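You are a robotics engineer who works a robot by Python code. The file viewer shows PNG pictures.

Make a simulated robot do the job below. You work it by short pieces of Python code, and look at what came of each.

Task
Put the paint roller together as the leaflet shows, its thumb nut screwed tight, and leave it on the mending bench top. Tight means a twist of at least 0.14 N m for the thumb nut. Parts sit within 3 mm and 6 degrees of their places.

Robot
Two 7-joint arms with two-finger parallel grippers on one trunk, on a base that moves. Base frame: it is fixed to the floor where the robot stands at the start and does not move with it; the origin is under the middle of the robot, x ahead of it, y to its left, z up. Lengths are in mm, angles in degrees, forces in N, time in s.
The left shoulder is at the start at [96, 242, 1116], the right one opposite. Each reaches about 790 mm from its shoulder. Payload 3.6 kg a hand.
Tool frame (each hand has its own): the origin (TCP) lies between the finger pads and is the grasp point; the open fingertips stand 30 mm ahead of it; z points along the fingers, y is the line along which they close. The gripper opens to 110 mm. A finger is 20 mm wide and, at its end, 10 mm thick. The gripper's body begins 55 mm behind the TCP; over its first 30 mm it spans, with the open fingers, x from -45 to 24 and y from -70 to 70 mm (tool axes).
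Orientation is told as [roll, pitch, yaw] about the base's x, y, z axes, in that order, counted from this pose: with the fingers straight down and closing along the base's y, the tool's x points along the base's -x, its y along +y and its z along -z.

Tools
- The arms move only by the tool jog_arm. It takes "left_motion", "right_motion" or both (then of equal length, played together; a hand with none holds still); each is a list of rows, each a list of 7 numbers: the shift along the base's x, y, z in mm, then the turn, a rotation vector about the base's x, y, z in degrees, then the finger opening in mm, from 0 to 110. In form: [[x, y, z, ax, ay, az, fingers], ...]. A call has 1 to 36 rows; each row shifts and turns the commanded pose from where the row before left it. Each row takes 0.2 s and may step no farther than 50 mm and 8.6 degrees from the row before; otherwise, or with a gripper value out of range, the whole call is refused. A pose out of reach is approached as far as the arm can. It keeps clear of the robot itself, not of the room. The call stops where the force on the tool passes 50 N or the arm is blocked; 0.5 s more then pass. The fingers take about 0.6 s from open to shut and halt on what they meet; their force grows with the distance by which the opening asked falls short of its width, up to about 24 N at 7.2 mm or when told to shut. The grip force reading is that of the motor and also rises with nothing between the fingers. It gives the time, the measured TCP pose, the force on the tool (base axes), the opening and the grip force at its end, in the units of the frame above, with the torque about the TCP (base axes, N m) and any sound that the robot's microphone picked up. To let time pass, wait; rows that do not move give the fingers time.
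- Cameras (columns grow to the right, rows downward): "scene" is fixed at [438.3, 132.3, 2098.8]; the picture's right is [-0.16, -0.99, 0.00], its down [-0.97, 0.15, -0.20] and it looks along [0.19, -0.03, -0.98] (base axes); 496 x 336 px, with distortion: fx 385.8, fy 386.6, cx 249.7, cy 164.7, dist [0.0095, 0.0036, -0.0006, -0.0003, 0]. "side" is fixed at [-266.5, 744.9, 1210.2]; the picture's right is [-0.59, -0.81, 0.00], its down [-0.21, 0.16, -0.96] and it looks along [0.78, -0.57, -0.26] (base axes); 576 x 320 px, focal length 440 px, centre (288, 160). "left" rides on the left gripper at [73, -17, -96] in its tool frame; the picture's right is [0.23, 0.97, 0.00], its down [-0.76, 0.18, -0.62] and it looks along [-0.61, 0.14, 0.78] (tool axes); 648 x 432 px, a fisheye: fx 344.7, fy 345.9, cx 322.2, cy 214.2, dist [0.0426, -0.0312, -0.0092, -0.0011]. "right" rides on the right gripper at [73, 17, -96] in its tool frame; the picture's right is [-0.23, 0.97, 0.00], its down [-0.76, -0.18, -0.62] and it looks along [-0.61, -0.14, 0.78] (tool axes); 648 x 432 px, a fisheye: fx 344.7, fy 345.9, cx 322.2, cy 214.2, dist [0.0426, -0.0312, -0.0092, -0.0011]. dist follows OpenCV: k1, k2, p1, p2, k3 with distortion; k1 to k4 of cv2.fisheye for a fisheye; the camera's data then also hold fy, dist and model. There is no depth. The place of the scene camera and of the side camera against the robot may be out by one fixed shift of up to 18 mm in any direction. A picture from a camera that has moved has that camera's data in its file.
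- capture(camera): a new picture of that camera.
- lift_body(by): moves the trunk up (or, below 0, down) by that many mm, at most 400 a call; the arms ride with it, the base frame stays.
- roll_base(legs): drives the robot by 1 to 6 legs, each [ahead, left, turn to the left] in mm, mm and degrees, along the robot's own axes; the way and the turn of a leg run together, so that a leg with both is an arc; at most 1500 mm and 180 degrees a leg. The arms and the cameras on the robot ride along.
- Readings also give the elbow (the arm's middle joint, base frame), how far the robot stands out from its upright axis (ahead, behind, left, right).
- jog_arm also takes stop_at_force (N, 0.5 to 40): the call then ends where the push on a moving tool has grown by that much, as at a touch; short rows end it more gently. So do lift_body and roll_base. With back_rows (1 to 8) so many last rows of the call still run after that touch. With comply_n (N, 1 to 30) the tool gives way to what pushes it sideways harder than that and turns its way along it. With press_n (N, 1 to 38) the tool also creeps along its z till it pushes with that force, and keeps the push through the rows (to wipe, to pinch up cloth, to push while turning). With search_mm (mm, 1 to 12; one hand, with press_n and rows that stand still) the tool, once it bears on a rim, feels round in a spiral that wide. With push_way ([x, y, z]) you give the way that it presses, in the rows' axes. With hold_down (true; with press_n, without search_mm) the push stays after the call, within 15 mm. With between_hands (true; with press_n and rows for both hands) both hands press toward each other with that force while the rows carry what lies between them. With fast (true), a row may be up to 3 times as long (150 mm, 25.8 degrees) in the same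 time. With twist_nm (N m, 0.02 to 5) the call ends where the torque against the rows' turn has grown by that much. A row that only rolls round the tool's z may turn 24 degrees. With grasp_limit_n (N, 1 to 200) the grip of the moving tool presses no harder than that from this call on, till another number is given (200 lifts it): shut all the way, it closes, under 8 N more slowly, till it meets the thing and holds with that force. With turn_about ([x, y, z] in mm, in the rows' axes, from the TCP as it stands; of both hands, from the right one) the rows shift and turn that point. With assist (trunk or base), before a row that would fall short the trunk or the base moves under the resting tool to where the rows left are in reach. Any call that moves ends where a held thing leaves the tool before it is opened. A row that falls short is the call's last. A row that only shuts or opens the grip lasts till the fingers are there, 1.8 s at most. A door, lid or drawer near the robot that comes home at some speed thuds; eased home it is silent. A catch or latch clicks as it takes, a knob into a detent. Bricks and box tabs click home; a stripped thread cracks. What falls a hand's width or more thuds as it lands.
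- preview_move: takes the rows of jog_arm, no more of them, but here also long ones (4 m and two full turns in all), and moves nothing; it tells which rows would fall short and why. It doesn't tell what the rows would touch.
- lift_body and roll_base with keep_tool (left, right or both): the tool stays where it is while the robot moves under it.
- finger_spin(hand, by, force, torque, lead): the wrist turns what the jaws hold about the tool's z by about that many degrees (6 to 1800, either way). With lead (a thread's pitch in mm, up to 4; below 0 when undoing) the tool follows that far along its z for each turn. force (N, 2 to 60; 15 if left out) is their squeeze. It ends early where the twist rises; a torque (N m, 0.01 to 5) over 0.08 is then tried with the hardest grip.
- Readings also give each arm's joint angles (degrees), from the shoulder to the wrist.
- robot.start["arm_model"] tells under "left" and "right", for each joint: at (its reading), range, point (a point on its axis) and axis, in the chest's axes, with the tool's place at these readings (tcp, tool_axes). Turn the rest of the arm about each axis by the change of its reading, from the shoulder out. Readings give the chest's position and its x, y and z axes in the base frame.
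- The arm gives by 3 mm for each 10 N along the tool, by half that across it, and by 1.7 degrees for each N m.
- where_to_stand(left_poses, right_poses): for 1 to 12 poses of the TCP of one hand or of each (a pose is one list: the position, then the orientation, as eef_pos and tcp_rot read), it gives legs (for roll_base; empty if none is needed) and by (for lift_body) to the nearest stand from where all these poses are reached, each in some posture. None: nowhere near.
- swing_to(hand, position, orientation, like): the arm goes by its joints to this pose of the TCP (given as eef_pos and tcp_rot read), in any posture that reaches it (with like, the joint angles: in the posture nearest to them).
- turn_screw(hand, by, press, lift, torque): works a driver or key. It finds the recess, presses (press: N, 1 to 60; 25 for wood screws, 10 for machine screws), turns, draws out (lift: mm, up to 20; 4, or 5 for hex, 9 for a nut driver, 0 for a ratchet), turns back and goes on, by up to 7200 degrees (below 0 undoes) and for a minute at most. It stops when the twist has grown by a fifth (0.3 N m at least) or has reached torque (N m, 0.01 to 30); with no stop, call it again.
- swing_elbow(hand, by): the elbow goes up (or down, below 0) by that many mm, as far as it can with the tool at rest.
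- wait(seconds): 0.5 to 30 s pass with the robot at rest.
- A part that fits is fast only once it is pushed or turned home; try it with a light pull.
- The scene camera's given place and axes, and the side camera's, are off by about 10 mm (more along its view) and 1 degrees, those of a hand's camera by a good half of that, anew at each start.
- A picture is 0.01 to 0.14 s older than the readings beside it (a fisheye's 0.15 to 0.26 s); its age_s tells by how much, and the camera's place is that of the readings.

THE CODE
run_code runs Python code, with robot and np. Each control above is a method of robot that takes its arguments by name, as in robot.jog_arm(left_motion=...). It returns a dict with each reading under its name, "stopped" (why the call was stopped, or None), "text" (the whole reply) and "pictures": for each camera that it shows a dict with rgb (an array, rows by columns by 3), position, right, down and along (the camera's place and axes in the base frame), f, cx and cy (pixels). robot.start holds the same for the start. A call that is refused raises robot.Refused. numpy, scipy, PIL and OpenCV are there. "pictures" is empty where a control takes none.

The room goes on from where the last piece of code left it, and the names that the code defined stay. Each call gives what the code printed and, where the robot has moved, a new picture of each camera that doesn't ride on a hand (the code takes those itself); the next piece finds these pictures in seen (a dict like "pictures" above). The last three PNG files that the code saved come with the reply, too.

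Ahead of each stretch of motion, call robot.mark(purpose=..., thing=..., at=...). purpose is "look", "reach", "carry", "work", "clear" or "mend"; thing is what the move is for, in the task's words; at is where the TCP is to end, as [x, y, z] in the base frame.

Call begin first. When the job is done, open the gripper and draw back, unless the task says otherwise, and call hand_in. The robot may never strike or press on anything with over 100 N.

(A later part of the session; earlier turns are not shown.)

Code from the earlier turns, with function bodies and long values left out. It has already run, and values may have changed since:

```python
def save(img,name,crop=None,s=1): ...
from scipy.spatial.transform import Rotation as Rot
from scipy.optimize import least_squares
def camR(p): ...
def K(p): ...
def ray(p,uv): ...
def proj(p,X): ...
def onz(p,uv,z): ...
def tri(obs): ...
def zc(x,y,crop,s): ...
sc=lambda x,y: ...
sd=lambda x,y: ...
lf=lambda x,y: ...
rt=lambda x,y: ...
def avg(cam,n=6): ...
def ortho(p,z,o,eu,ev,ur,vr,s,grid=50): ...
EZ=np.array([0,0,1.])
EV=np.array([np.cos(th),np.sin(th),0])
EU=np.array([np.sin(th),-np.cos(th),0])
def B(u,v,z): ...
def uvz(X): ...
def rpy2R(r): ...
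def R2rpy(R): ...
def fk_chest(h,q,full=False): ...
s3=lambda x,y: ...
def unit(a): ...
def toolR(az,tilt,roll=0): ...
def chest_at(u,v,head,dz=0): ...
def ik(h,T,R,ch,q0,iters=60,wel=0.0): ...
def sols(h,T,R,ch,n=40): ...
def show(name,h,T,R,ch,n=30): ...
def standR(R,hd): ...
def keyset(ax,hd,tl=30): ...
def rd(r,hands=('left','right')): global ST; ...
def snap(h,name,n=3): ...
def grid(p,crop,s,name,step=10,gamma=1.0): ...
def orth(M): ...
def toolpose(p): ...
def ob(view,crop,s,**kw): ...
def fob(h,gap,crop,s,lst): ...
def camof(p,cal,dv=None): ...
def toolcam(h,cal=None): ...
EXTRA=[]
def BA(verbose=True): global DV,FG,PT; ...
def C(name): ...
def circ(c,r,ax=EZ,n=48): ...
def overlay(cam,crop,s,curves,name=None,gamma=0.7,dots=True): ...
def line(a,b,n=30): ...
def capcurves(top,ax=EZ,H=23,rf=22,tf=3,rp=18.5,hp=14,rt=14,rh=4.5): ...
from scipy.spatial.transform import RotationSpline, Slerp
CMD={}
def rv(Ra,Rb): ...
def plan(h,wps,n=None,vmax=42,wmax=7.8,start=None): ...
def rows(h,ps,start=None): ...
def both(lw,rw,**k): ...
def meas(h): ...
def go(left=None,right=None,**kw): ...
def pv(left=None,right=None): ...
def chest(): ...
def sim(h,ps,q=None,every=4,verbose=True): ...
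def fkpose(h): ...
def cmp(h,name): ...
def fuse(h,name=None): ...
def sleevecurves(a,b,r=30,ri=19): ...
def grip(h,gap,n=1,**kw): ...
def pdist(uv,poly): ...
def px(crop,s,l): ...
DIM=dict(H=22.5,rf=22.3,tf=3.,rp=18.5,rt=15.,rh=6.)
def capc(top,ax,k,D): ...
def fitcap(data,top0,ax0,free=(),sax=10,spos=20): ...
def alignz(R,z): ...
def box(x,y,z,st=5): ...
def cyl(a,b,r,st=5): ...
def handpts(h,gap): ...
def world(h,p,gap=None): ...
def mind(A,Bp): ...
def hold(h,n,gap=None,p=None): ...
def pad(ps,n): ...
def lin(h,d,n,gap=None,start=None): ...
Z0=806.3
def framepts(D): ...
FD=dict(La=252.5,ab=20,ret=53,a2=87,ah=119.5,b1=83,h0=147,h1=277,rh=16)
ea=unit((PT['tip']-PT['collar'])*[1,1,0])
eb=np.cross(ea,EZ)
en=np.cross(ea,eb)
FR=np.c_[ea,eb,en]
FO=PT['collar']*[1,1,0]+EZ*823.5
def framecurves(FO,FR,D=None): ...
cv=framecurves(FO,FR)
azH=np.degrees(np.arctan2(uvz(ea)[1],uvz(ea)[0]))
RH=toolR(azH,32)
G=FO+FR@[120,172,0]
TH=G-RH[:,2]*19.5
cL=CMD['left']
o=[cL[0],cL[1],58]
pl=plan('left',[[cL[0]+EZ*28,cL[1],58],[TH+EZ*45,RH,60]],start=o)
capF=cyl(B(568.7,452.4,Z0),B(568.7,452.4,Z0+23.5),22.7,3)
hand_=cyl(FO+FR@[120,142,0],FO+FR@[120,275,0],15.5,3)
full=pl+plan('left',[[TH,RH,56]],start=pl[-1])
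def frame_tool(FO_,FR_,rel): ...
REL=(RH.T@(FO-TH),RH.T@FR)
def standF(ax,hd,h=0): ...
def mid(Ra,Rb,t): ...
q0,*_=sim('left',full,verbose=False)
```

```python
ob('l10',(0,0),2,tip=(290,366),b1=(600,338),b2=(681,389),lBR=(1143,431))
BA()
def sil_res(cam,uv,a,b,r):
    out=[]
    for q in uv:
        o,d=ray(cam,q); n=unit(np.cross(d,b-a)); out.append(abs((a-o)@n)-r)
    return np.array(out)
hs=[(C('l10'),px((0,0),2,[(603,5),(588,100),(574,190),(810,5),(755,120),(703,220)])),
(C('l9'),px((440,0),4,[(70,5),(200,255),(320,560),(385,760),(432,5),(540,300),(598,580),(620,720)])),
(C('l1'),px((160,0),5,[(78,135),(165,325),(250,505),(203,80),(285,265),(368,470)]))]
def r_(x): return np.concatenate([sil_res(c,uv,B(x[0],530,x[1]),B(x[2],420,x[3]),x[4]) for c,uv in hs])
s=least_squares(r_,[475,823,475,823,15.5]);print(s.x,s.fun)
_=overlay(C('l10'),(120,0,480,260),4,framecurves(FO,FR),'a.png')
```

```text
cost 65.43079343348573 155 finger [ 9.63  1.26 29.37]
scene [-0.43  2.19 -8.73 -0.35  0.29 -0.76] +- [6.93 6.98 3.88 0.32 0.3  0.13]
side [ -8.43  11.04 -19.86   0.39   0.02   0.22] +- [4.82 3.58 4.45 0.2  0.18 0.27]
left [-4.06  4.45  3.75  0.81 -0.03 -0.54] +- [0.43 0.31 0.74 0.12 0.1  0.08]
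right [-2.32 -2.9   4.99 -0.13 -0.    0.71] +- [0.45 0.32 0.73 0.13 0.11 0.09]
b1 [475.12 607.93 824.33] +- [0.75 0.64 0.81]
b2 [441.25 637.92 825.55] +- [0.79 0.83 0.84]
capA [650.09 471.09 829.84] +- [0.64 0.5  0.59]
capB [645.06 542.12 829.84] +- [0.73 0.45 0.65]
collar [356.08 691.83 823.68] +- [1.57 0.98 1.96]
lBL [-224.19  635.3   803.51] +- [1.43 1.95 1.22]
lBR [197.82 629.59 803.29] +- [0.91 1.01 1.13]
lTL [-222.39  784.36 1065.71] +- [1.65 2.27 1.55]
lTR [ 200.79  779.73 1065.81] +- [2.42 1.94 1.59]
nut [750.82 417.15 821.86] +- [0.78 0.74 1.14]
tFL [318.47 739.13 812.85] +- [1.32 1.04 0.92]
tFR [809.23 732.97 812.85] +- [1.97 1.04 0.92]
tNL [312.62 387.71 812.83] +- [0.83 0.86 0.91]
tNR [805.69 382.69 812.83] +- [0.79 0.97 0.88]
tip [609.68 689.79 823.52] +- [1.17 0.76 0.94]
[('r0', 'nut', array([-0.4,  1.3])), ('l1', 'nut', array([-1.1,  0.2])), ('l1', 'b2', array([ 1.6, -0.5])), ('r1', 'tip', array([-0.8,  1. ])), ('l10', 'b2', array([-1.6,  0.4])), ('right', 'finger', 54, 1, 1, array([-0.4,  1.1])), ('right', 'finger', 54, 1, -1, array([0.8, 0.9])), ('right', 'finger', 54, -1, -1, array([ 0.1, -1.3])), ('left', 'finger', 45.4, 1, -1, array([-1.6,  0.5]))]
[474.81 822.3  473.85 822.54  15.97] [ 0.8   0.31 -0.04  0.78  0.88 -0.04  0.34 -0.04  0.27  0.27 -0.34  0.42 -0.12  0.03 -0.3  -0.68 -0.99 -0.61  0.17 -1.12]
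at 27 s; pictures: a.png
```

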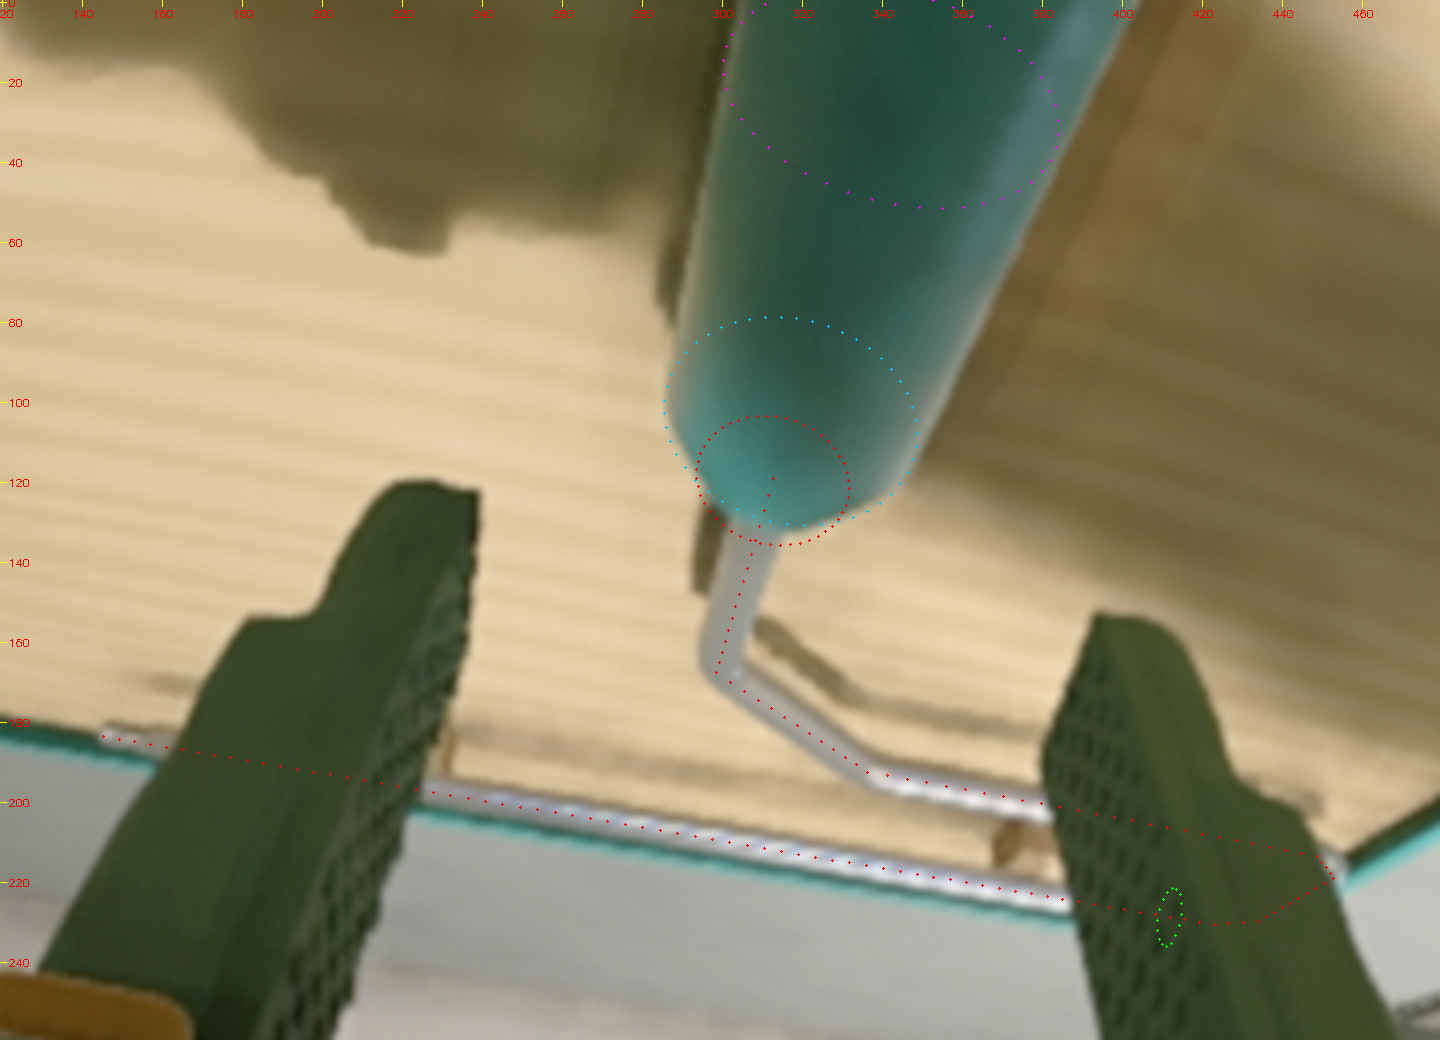

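```python
fuse('left','l10')
G=B(474.7,519,822.8); RH=toolR(-0.5,32); TH=G-RH[:,2]*19.5
r=go(plan('left',[[TH,RH,52]],vmax=16))
print(uvz(fkpose('left')[0]))
snap('left','l11');cmp('left','l11')
if abs(r['left_contact_force'][2])<3:
    r=grip('left',0)
    snap('left','l12');cmp('left','l12')
    FO=PT['collar']*[1,1,0]+EZ*823.6
    _=overlay(C('l12'),(100,40,500,300),3,framecurves(FO,FR),'a.png')
```

```text
t 28.6 stopped None
  left uvz [475.43 508.42 837.2 ] rot [0.3, -32.0, 29.5] F [ 1.04  0.21 -0.2 ] M [-0.02  0.03  0.01] gap 51.9 grip 0.1
     q [116.8, -12.2, -126.1, 94.9, 103.7, -87.2, 165.0] elbow [ 277.  520. 1174.]
  TEXT ["left joints allow a turn about the tool's z of: [340.0, -10.0]"]
   left rows 4 err [ 0.82 -0.25 -2.14] [0.   0.25 0.31]
[474.65 508.28 838.21]
reading [475.43 508.42 837.2 ] cam [476.78 508.18 838.68] fk [474.65 508.28 838.21] cmd [474.61 508.67 839.34] BA [476.1  508.3  837.94]
t 29.4 stopped None
  left uvz [475.65 508.4  837.3 ] rot [0.3, -32.0, 29.4] F [2.17 0.37 2.8 ] M [0.02 0.03 0.04] gap 31.4 grip 24.3
     q [116.8, -12.3, -126.1, 94.8, 103.7, -87.2, 164.9] elbow [ 277.  520. 1174.]
  TEXT ["left joints allow a turn about the tool's z of: [340.0, -10.0]"]
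   left rows 1 err [ 1.04 -0.26 -2.04] [0.   0.25 0.21]
reading [475.65 508.4  837.3 ] cam [477.12 508.2  838.81] fk [475.2  508.02 838.32] cmd [474.61 508.67 839.34] BA [476.39 508.3  838.06]
at 29 s; pictures: scene, side, a.png
```

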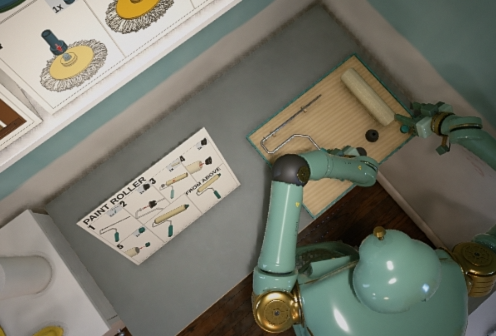

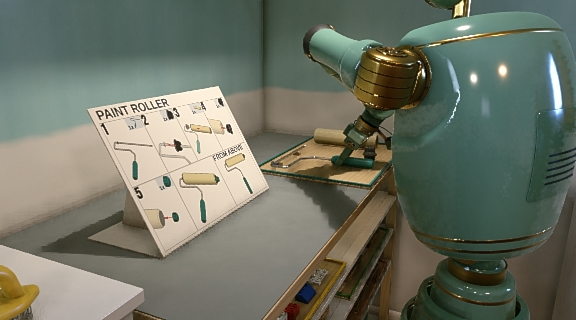

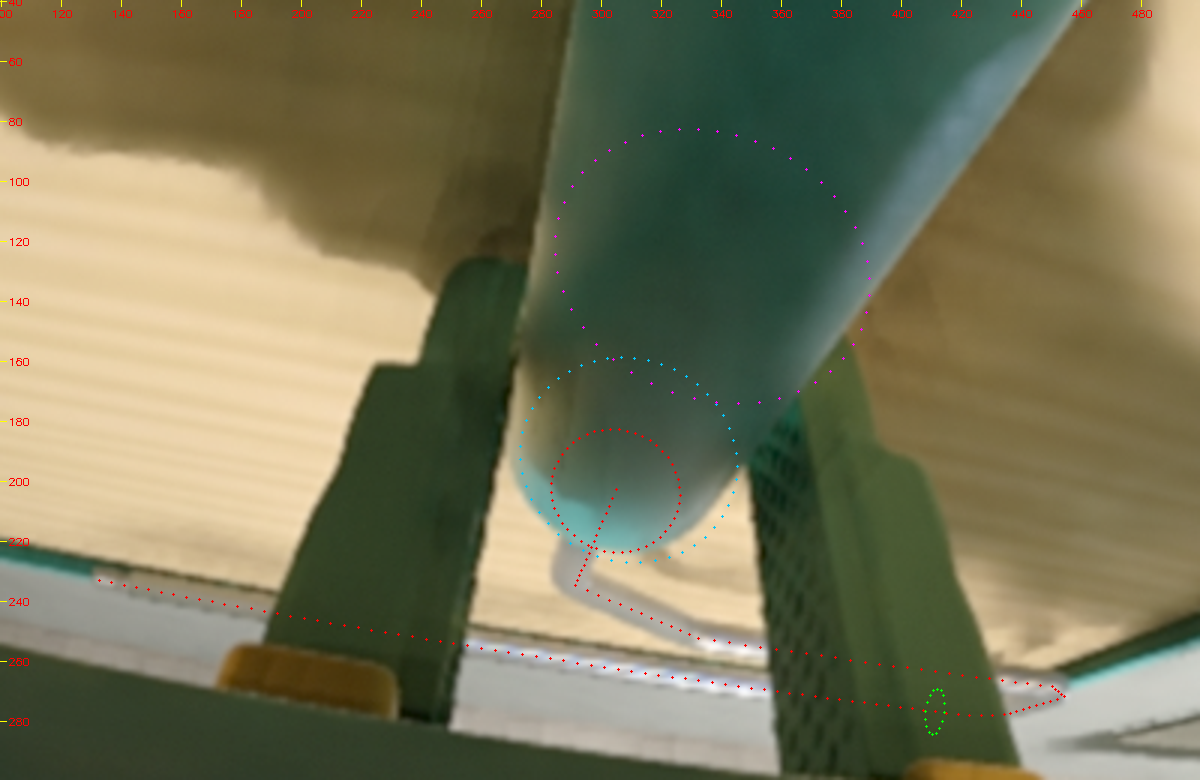

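```python
fuse('left','l12')
l12=C('l12'); REL=(l12['Rt'].T@(FO-l12['Tt']),l12['Rt'].T@FR)
robot.mark(purpose='carry',thing='paint roller frame',at=list(B(340,475,950)))
r=go(plan('left',[[CMD['left'][0]+EZ*35,None,0]],vmax=14))
snap('left','l13')
def heldframe(c): return c['Tt']+c['Rt']@REL[0],c['Rt']@REL[1]
_=overlay(C('l13'),(100,40,500,300),3,framecurves(*heldframe(C('l13'))),'a.png')
```

```text
t 30.6 stopped None
  left uvz [475.63 507.96 873.9 ] rot [0.3, -31.9, 29.3] F [ 0.1   0.17 -2.2 ] M [-0.05 -0.01  0.  ] gap 31.4 grip 24.6
     q [121.6, -10.7, -123.2, 97.0, 108.1, -88.8, 163.4] elbow [ 272.  524. 1202.]
  TEXT ["left joints allow a turn about the tool's z of: [350.0, -10.0]"]
   left rows 4 err [-0.36 -0.25  0.76] [-0.09  0.03 -0.04]
at 31 s; pictures: scene, side, a.png
```

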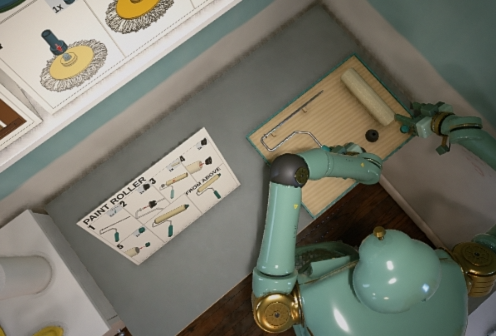

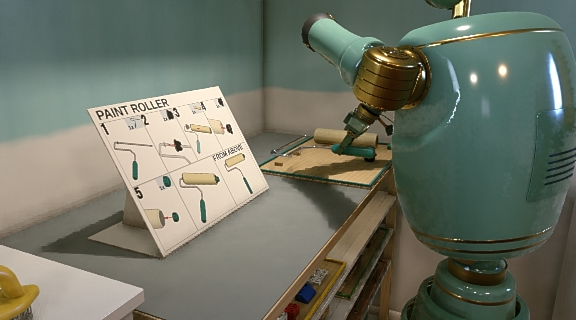

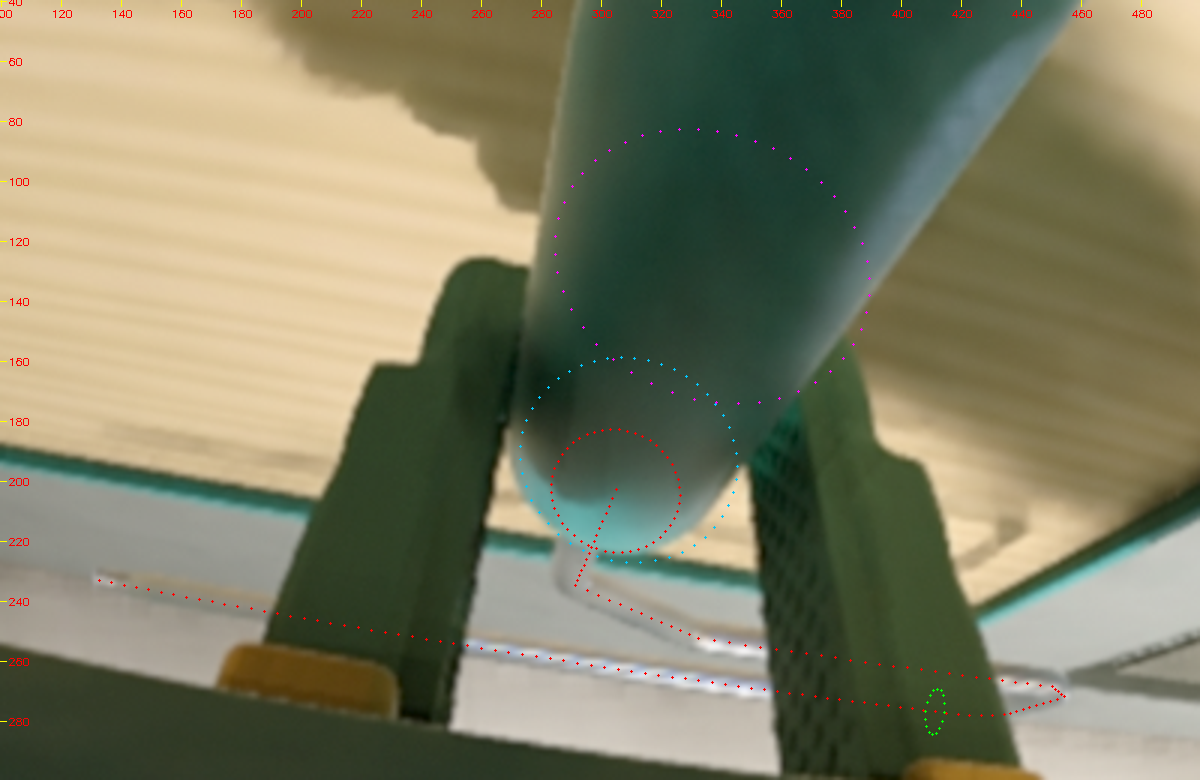

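```python
fuse('left','l13')
def framecloud(FO_,FR_):
    w=framepts(FD)@FR_.T+FO_
    return np.concatenate([cyl(a,b,4,4) for a,b in zip(w,w[1:])]+[cyl(FO_+FR_@[120,142,0],FO_+FR_@[120,275,0],16,5)])
def heldF(p): return p[0]+p[1]@REL[0],p[1]@REL[1]
AXS=(490,565);HD=-55
Ts,Rs=frame_tool(*standF(AXS,HD,10),REL)
cL=CMD['left']
lw=[[(cL[0]+Ts)/2+EZ*45+EV*25+EU*10,mid(cL[1],Rs,0.5),0],[Ts+EZ*22,mid(cL[1],Rs,0.9),0],[Ts,Rs,0]]
RA=toolR(-18,40); pA=PT['capA']*[1,1,0]+EZ*(Z0+19.8); TA=pA-RA[:,2]*20
pl=plan('left',lw); pr0=plan('right',[[TA+EZ*45-RA[:,2]*12,RA,54]],vmax=25)
pr=hold('right',len(pl)-len(pr0))+pr0
sleeve=cyl(B(722.3,463,836),B(721,692,836),29,4); nutc=cyl(PT['nut']*[1,1,0]+EZ*Z0,PT['nut'],14,3)
print(len(pl),uvz(Ts))
print('frame low',[round(float(framecloud(*heldF(a))[:,2].min()-Z0)) for a in pl])
print('hands',[round(mind(np.r_[world('left',a,31),framecloud(*heldF(a))],world('right',b))) for a,b in zip(pl,pr)])
for nm,o in (('sleeve',sleeve),('nut',nutc),('capF',capF)):
    print(nm,[round(mind(world('right',b),o)) for b in pr0+[[TA,RA,52]]])
print('low',world('right',[TA,RA,52])[:,2].min()-Z0,'to frame',mind(world('right',[TA,RA,52]),framecloud(*standF(AXS,HD))))
pv(pl,pr);sim('left',pl,every=2);sim('right',pr)
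```

```text
15 [332.   472.02 961.78]
frame low [41, 44, 37, 30, 24, 18, 12, 8, 6, 7, 10, 16, 19, 12, 10]
hands [122, 130, 148, 163, 180, 197, 196, 200, 201, 192, 185, 174, 153, 137, 132]
sleeve [71, 61, 44, 31, 23, 23, 23, 4]
nut [112, 103, 89, 79, 75, 76, 77, 54]
capF [139, 126, 104, 82, 61, 49, 45, 13]
low 5.7116794719447626 to frame 127.51638272159741
every row is in reach
    1 [ 122   -4 -120  104  102  -86  164] [ 241  545 1207] err 0.0 dq 5
    3 [ 121   12 -114  118   88  -78  161] [ 165  590 1207] err 0.0 dq 8
    5 [ 116   29 -107  128   75  -67  153] [  82  618 1177] err 0.0 dq 8
    7 [ 108   45 -102  134   65  -50  139] [   0  620 1135] err 0.0 dq 9
    9 [ 100   60 -100  140   57  -28  125] [ -77  597 1104] err 0.0 dq 12
    11 [ 105   67 -116  141   57    2  102] [-115  576 1112] err 0.0 dq 17
    13 [ 105   62 -127  133   42   29   97] [ -96  588 1108] err 0.0 dq 9
    14 [ 103   62 -126  132   40   31   97] [ -93  589 1101] err 0.0 dq 3
    3 [ 62  64 -43 120  89 -82  47] [ 772   47 1033] err 0.0 dq 0
    7 [ 62  64 -43 120  89 -82  47] [ 772   47 1033] err 0.0 dq 0
    11 [ 58  58 -49 128  73 -89  69] [ 763   71 1003] err 0.0 dq 8
    14 [ 56  52 -53 130  65 -97  82] [751  93 977] err 0.0 dq 1
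at 31 s; pictures: scene, side
```

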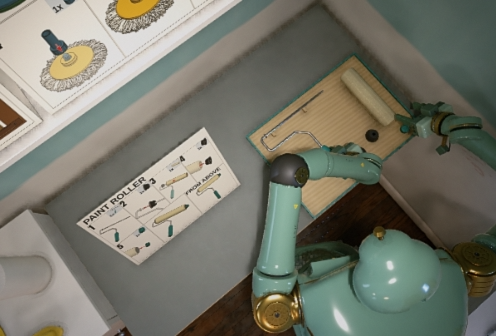

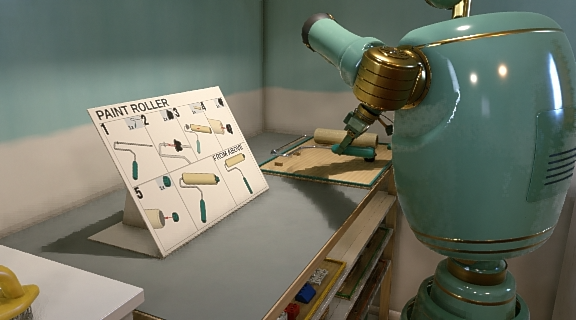

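```python
AXS=(503,575);HD=-58
Ts,Rs=frame_tool(*standF(AXS,HD,10),REL)
lw=[[(cL[0]+Ts)/2+EZ*72+EV*25+EU*15,mid(cL[1],Rs,0.5),0],[Ts+EZ*25+EU*8,mid(cL[1],Rs,0.9),0],[Ts,Rs,0]]
pl=plan('left',lw,wmax=7); pr0=plan('right',[[TA+EZ*45-RA[:,2]*12,RA,50]],vmax=25)
pr=hold('right',len(pl)-len(pr0))+pr0
low=[round(float(framecloud(*heldF(a))[:,2].min()-Z0)) for a in pl]; print(low)
print([round(mind(framecloud(*heldF(a)),capF)) for a in pl])
q,e,m,t=sim('left',pl)
assert min(low[:-2])>15 and e<0.01
pv(pl,pr)
robot.mark(purpose='carry',thing='paint roller frame',at=list(Ts-EZ*10))
r=go(pl,pr)
snap('left','l14');snap('right','r14');cmp('left','l14');cmp('right','r14')
cv=framecurves(*heldframe(C('l14')))
_=overlay(C('l14'),(0,0,648,330),2,cv,'a.png')
capAc=[capc(PT['capA'],EZ,k,DIM) for k in('top','hole','fo','root')]
_=overlay(C('r14'),(0,0,648,330),2,cv+capAc,'b.png')
```

```text
[42, 51, 52, 53, 53, 51, 46, 40, 30, 23, 18, 16, 17, 20, 20, 12, 10]
[66, 77, 99, 121, 140, 157, 169, 176, 179, 182, 186, 175, 163, 148, 129, 116, 112]
    3 [ 123   11 -112  114   94  -80  157] [ 172  583 1218] err 0.0 dq 7
    7 [ 114   38 -100  128   79  -59  138] [  36  621 1165] err 0.0 dq 7
    11 [ 99  59 -98 136  76 -21 103] [ -75  598 1103] err 0.0 dq 13
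    15 [ 47  61 -57 127 154 -31  12] [-118  538  983] err 0.0 dq 10
    16 [ 43  59 -53 126 154 -34  11] [-117  532  972] err 0.0 dq 4
every row is in reach
t 35.1 stopped None
  left uvz [338.76 493.68 960.9 ] rot [-90.0, 0.2, 4.2] F [-0.97  0.32 -2.8 ] M [ 0.    0.07 -0.01] gap 31.4 grip 23.9
     q [41.2, 59.0, -51.4, 125.5, 153.8, -34.9, 12.4] elbow [-118.  527.  971.]
  right uvz [641.46 451.76 894.9 ] rot [0.1, -40.4, 11.9] F [-0.11 -0.4  -0.1 ] M [ 0.02 -0.01  0.  ] gap 50.4 grip 0.1
     q [55.6, 51.6, -52.7, 130.3, 64.7, -96.6, 81.9] elbow [749.  92. 978.]
  TEXT ["left joints allow a turn about the tool's z of: [250.0, -170.0]", "right joints allow a turn about the tool's z of: [140.0, -270.0]"]
   left rows 17 err [-1.59  3.27 -0.88] [-0.37 -0.04  0.36]
   right rows 17 err [-2.27  0.24 -0.71] [ 0.4  -0.05  0.11]
reading [338.76 493.68 960.9 ] cam [340.45 491.94 961.78] fk [338.67 493.25 961.38] cmd [340.35 490.41 961.78] BA [339.61 492.81 961.34]
reading [641.46 451.76 894.9 ] cam [642.36 452.74 896.58] fk [641.64 451.88 895.48] cmd [643.73 451.52 895.61] BA [641.91 452.25 895.74]
at 35 s; pictures: scene, side, a.png, b.png
```

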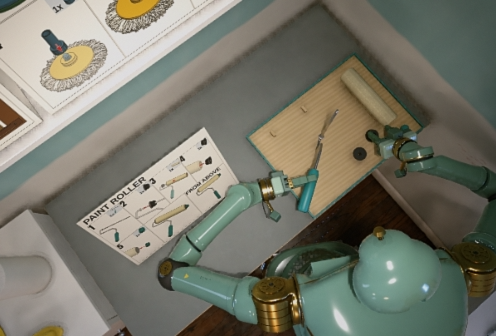

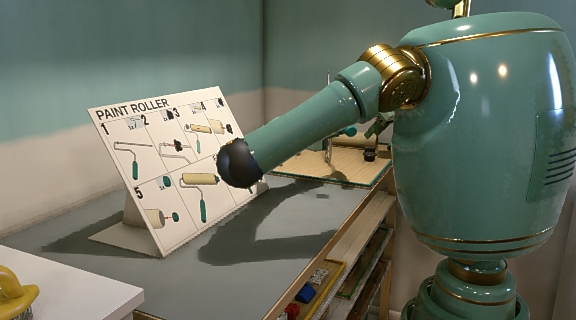

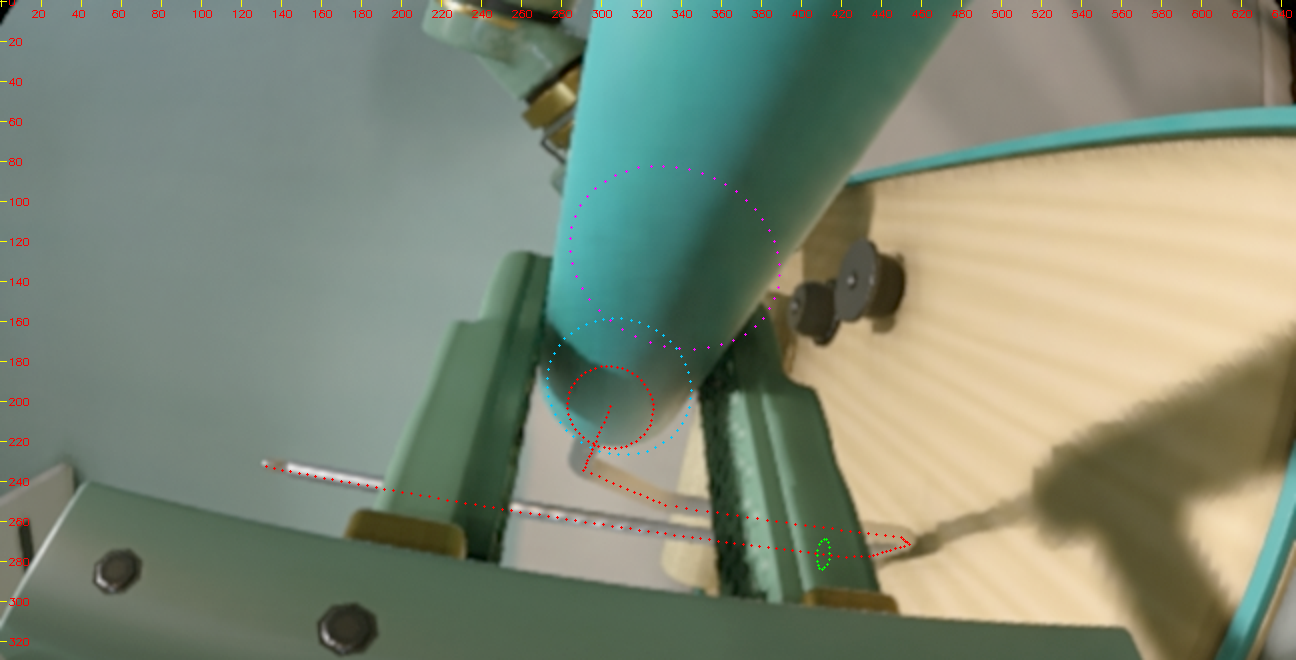

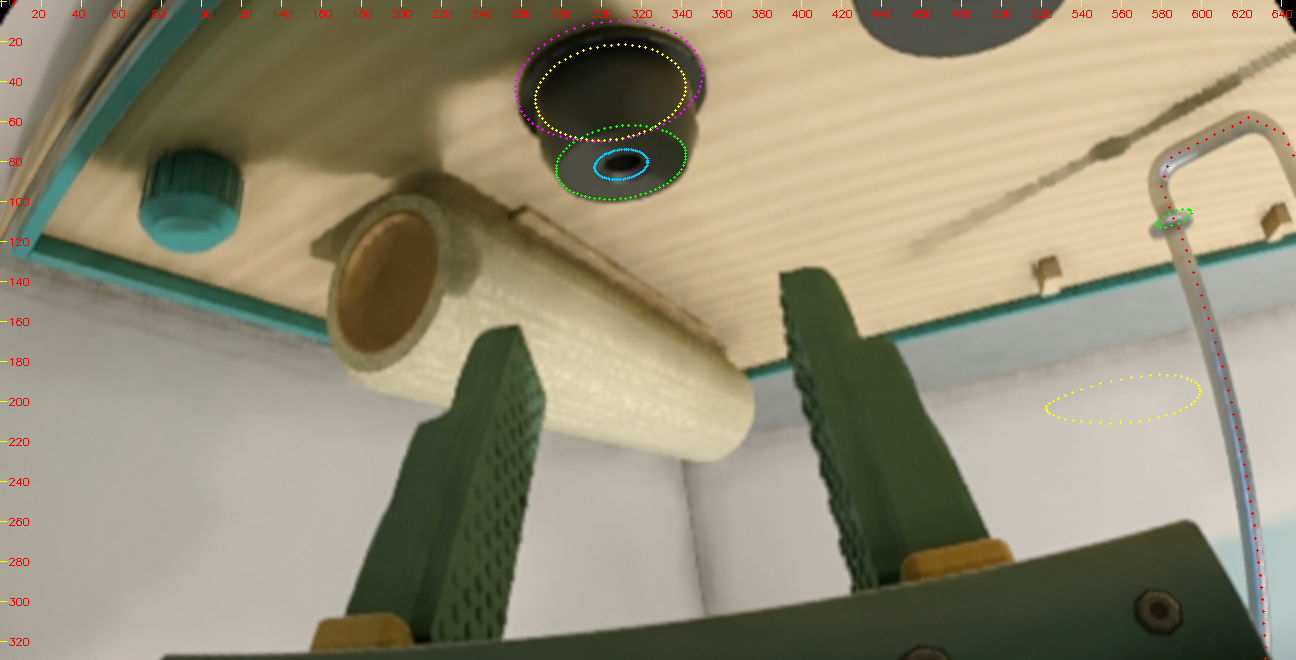

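```python
fuse('left','l14');fuse('right','r14')
r=go(left=lin('left',-EZ*11.5,6),stop_at_force=2.0)
r=robot.wait(seconds=0.5); rd(r)
snap('left','l15');snap('right','r15');cmp('left','l15')
cv=framecurves(*heldframe(C('l15')))
print(framecloud(*heldframe(C('l15')))[:,2].min()-Z0)
_=overlay(C('r15'),(540,30,648,140),8,cv,'b.png')
_=overlay(C('r15'),(50,0,370,200),4,capAc+sleevecurves(B(722.3,463,836),B(721,692,836),29,18.5)[:3]+[PT['nut']],'a.png')
_=overlay(C('l15'),(110,200,480,300),4,cv,'c.png')
```

```text
t 37.0 stopped stopped in row 6 (left hand): the force on the tool changed by as much as was asked; the commanded pose now lies on the row's line, as far along as the tool got
  left uvz [337.79 491.59 950.  ] rot [-90.0, 0.1, 4.2] F [-0.41 -0.11 -1.7 ] M [ 0.1  -0.02  0.02] gap 31.4 grip 23.8
     q [35.1, 56.1, -45.5, 124.6, 148.3, -38.0, 16.8] elbow [-114.  512.  948.]
  TEXT ["left joints allow a turn about the tool's z of: [250.0, -170.0]", "stopped in row 6 (left hand): the force on the tool changed by as much as was asked; the commanded pose now lies on the row's line, as far along as the tool got"]
   left rows 6 err [-1.5  -1.37  0.15] [ 0.04 -0.09  0.04]
t 37.5 stopped None
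  left uvz [337.79 491.59 950.  ] rot [-90.0, 0.1, 4.2] F [ 0.21 -0.24 -1.9 ] M [ 0.1  -0.03 -0.02] gap 31.4 grip 23.8
     q [35.1, 56.1, -45.5, 124.7, 148.3, -37.9, 16.9] elbow [-114.  512.  948.]
  right uvz [641.41 451.67 894.9 ] rot [0.1, -40.4, 11.9] F [-0.05  0.72  0.4 ] M [0. 0. 0.] gap 50.4 grip 0.0
     q [55.7, 51.6, -52.7, 130.3, 64.8, -96.6, 82.0] elbow [749.  94. 975.]
reading [337.79 491.59 950.  ] cam [340.31 490.18 949.59] fk [338.93 491.47 950.95] cmd [337.79 491.59 950.  ] BA [339.05 490.88 949.8 ]
-2.0264740819761755
at 37 s; pictures: scene, side, b.png, a.png, c.png
```

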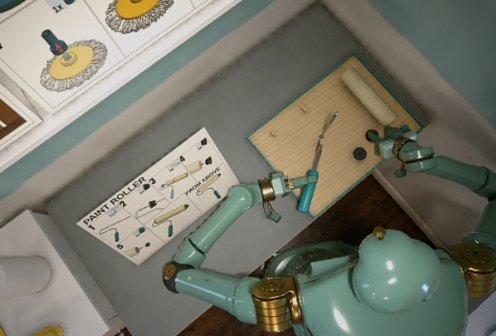

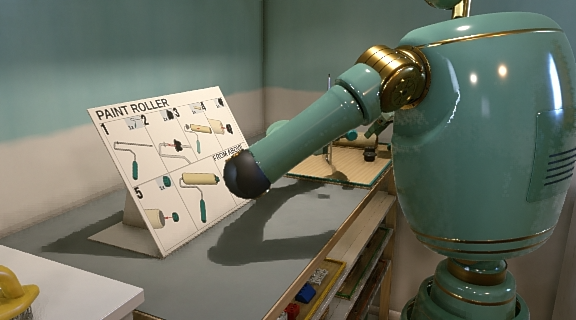

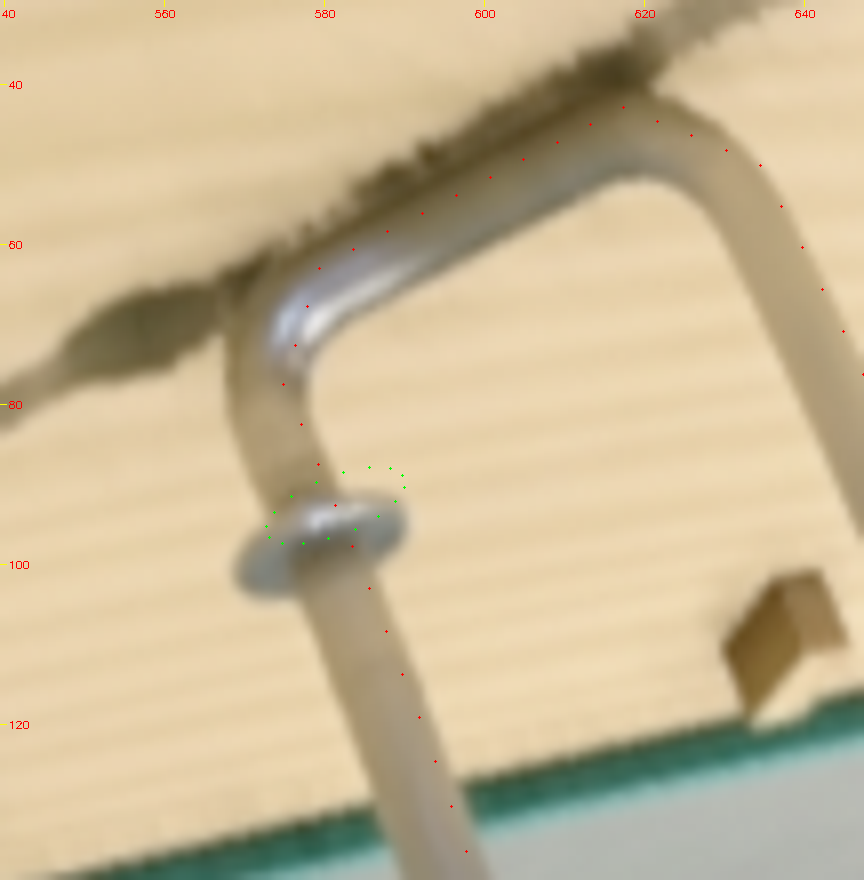

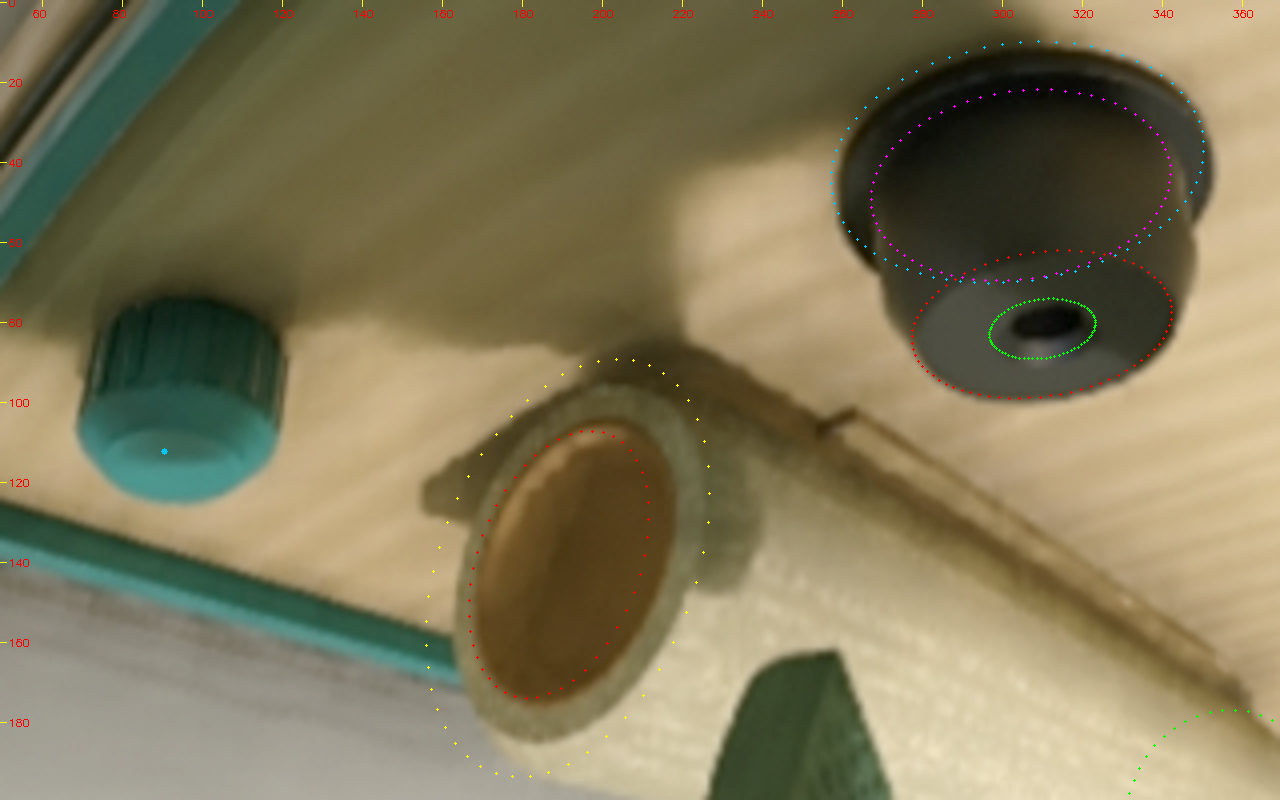

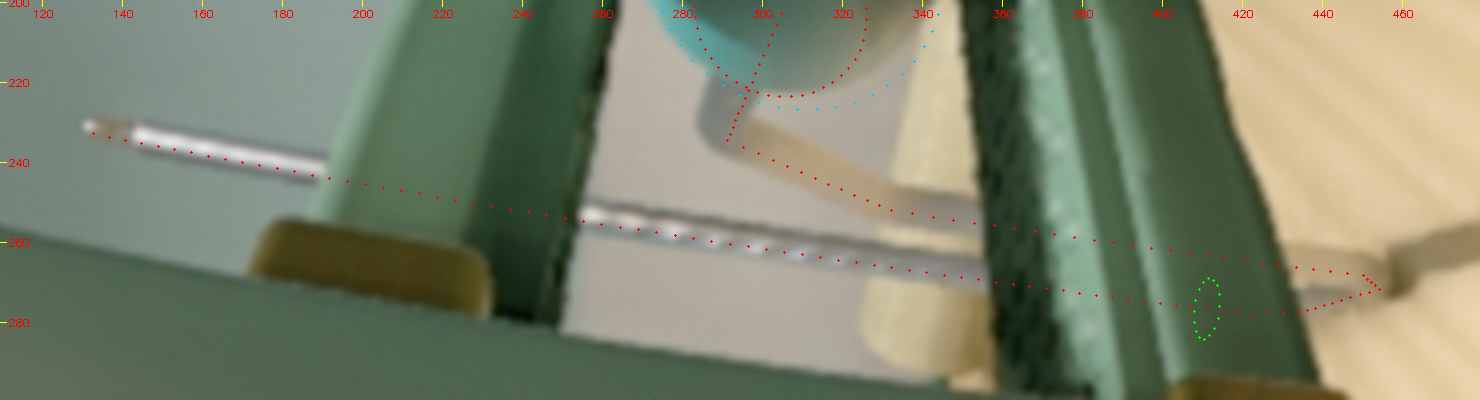

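```python
ob('r15',(50,0),4,capA=(1043,329),nut=(180,466)); ob('r15',(0,0),2,tNR=(24,250))
fob('right',50.4,(0,0),2,[(1,1,779,271),(1,-1,519,325),(-1,-1,545,399)])
BA()
fuse('right','r15')
pA=PT['capA']*[1,1,0]+EZ*(Z0+20); TA=pA-RA[:,2]*20
robot.mark(purpose='reach',thing='end cap',at=list(TA))
r=go(right=plan('right',[[TA,RA,48]],vmax=18))
snap('right','r16');cmp('right','r16')
c=C('r16');print('corner',(c['Tt']+c['Rt']@[10,0,29.5])[2]-Z0,'axis pt',c['Rt'].T@(pA-c['Tt']))
capAc=[capc(PT['capA'],EZ,k,DIM) for k in('top','hole','fo','root')]
_=overlay(c,(200,60,450,260),5,capAc,'a.png',0.55)
```

```text
cost 74.77364590011724 167 finger [ 9.63  1.29 28.91]
scene [-0.62  2.49 -8.29 -0.36  0.28 -0.75] +- [6.93 7.   3.86 0.32 0.31 0.13]
side [ -8.32  11.07 -19.39   0.39   0.02   0.27] +- [4.8  3.57 4.43 0.2  0.18 0.27]
left [-4.04  4.5   3.22  0.81 -0.02 -0.52] +- [0.41 0.3  0.72 0.12 0.09 0.08]
right [-2.26 -2.82  4.43 -0.12  0.03  0.69] +- [0.43 0.3  0.7  0.12 0.1  0.08]
b1 [475.15 608.09 824.75] +- [0.73 0.63 0.8 ]
b2 [441.26 638.09 825.95] +- [0.78 0.82 0.83]
capA [650.3  471.07 829.72] +- [0.6  0.43 0.54]
capB [645.24 542.45 829.76] +- [0.69 0.43 0.61]
collar [356.06 691.89 824.12] +- [1.56 0.97 1.93]
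lBL [-224.24  635.16  803.83] +- [1.43 1.93 1.21]
lBR [197.79 629.62 803.62] +- [0.92 1.   1.13]
lTL [-222.61  784.33 1065.93] +- [1.65 2.26 1.53]
lTR [ 200.65  779.87 1066.03] +- [2.42 1.94 1.58]
nut [749.85 417.72 823.98] +- [0.71 0.69 0.78]
tFL [318.44 739.16 813.33] +- [1.29 1.01 0.81]
tFR [809.37 732.95 813.32] +- [1.89 1.01 0.8 ]
tNL [312.64 387.76 813.32] +- [0.82 0.85 0.79]
tNR [805.94 382.39 813.3 ] +- [0.73 0.88 0.74]
tip [609.73 689.84 824.01] +- [1.16 0.74 0.92]
[('l0', 'nut', array([-0.1,  1.5])), ('r0', 'nut', array([0.3, 2. ])), ('l1', 'nut', array([-1.2,  0.6])), ('l1', 'b2', array([ 1.7, -0.5])), ('r1', 'tip', array([-0.8,  0.9])), ('l10', 'b2', array([-1.6,  0.4])), ('r15', 'nut', array([-1.2, -0.5])), ('right', 'finger', 54, 1, 1, array([-0.4,  1.1])), ('right', 'finger', 54, 1, -1, array([0.8, 0.9])), ('right', 'finger', 54, -1, -1, array([ 0.1, -1.3])), ('left', 'finger', 45.4, 1, -1, array([-1.7,  0.5]))]
t 39.0 stopped None
  right uvz [646.54 456.8  839.2 ] rot [0.1, -40.3, 11.9] F [0.51 0.28 0.2 ] M [-0.01 -0.02  0.  ] gap 48.5 grip 0.1
     q [49.3, 50.4, -54.7, 124.7, 53.7, -86.9, 76.9] elbow [737.  81. 954.]
  TEXT ["right joints allow a turn about the tool's z of: [150.0, -290.0]"]
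   right rows 6 err [ 0.21 -2.05 -2.42] [ 0.31 -0.02  0.11]
reading [646.54 456.8  839.2 ] cam [647.48 457.68 841.4 ] fk [647.28 457.48 840.64] cmd [646.33 458.85 841.62] BA [647.01 457.24 840.3 ]
corner 5.002690892134979 axis pt [-1.81  1.1  19.84]
at 39 s; pictures: scene, side, a.png
```

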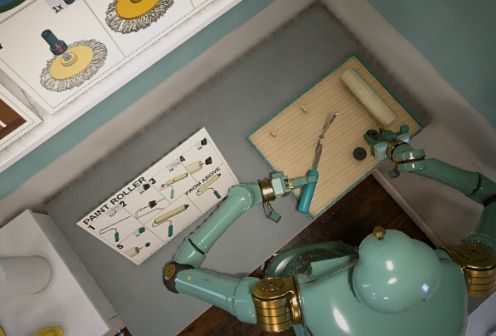

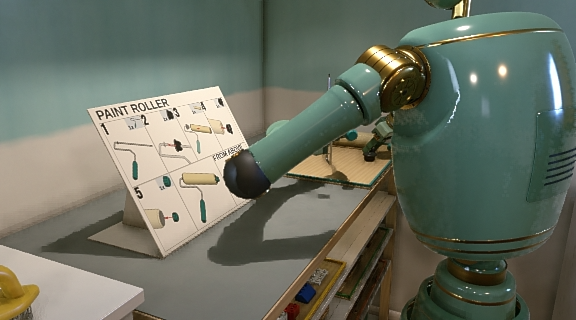

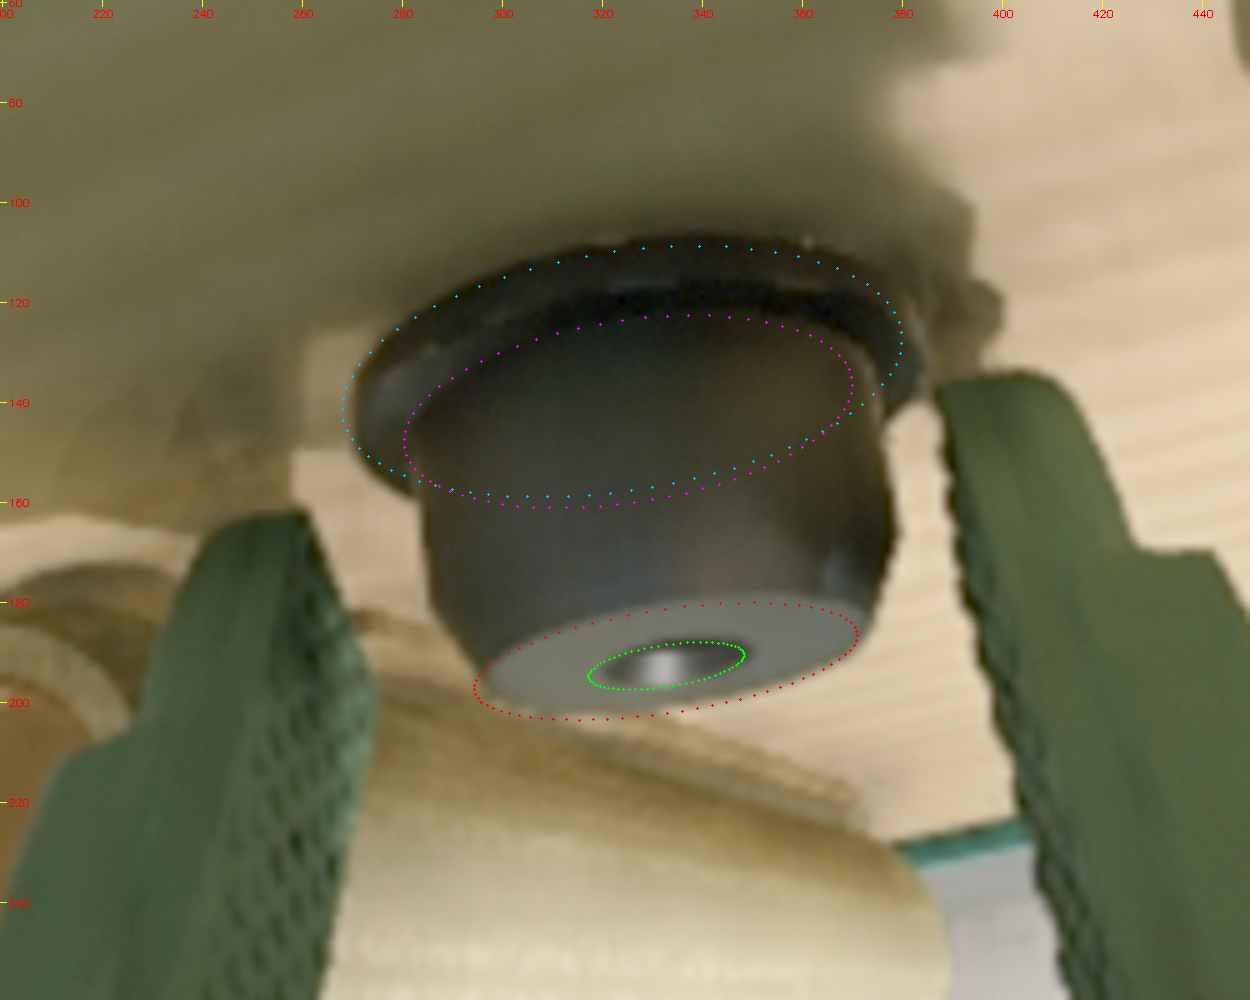

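```python
ob('r16',(200,60),5,capA=(669,663))
c=CMD['right']; T=c[0]+c[1][:,1]*1.8+EZ*0.3
r=go(right=[[T,c[1],43],[T,c[1],0]])
r=grip('right',0) if r['right_gripper_force']<20 else r
snap('right','r17');cmp('right','r17')
_=overlay(C('r17'),(200,60,450,260),5,capAc,'a.png',0.55)
```

```text
t 40.0 stopped None
  right uvz [645.82 458.36 841.3 ] rot [0.3, -40.1, 11.9] F [ 0.   0.  -0.2] M [-0.02  0.02 -0.01] gap 35.7 grip 23.9
     q [49.6, 50.0, -54.7, 124.7, 54.2, -87.5, 77.1] elbow [739.  83. 954.]
  TEXT ["right joints allow a turn about the tool's z of: [150.0, -290.0]"]
   right rows 2 err [ 1.2  -1.04 -0.62] [0.17 0.19 0.24]
reading [645.82 458.36 841.3 ] cam [646.26 459.33 842.91] fk [645.31 458.84 842.03] cmd [644.62 459.4  841.92] BA [646.04 458.85 842.1 ]
at 40 s; pictures: scene, side, a.png
```

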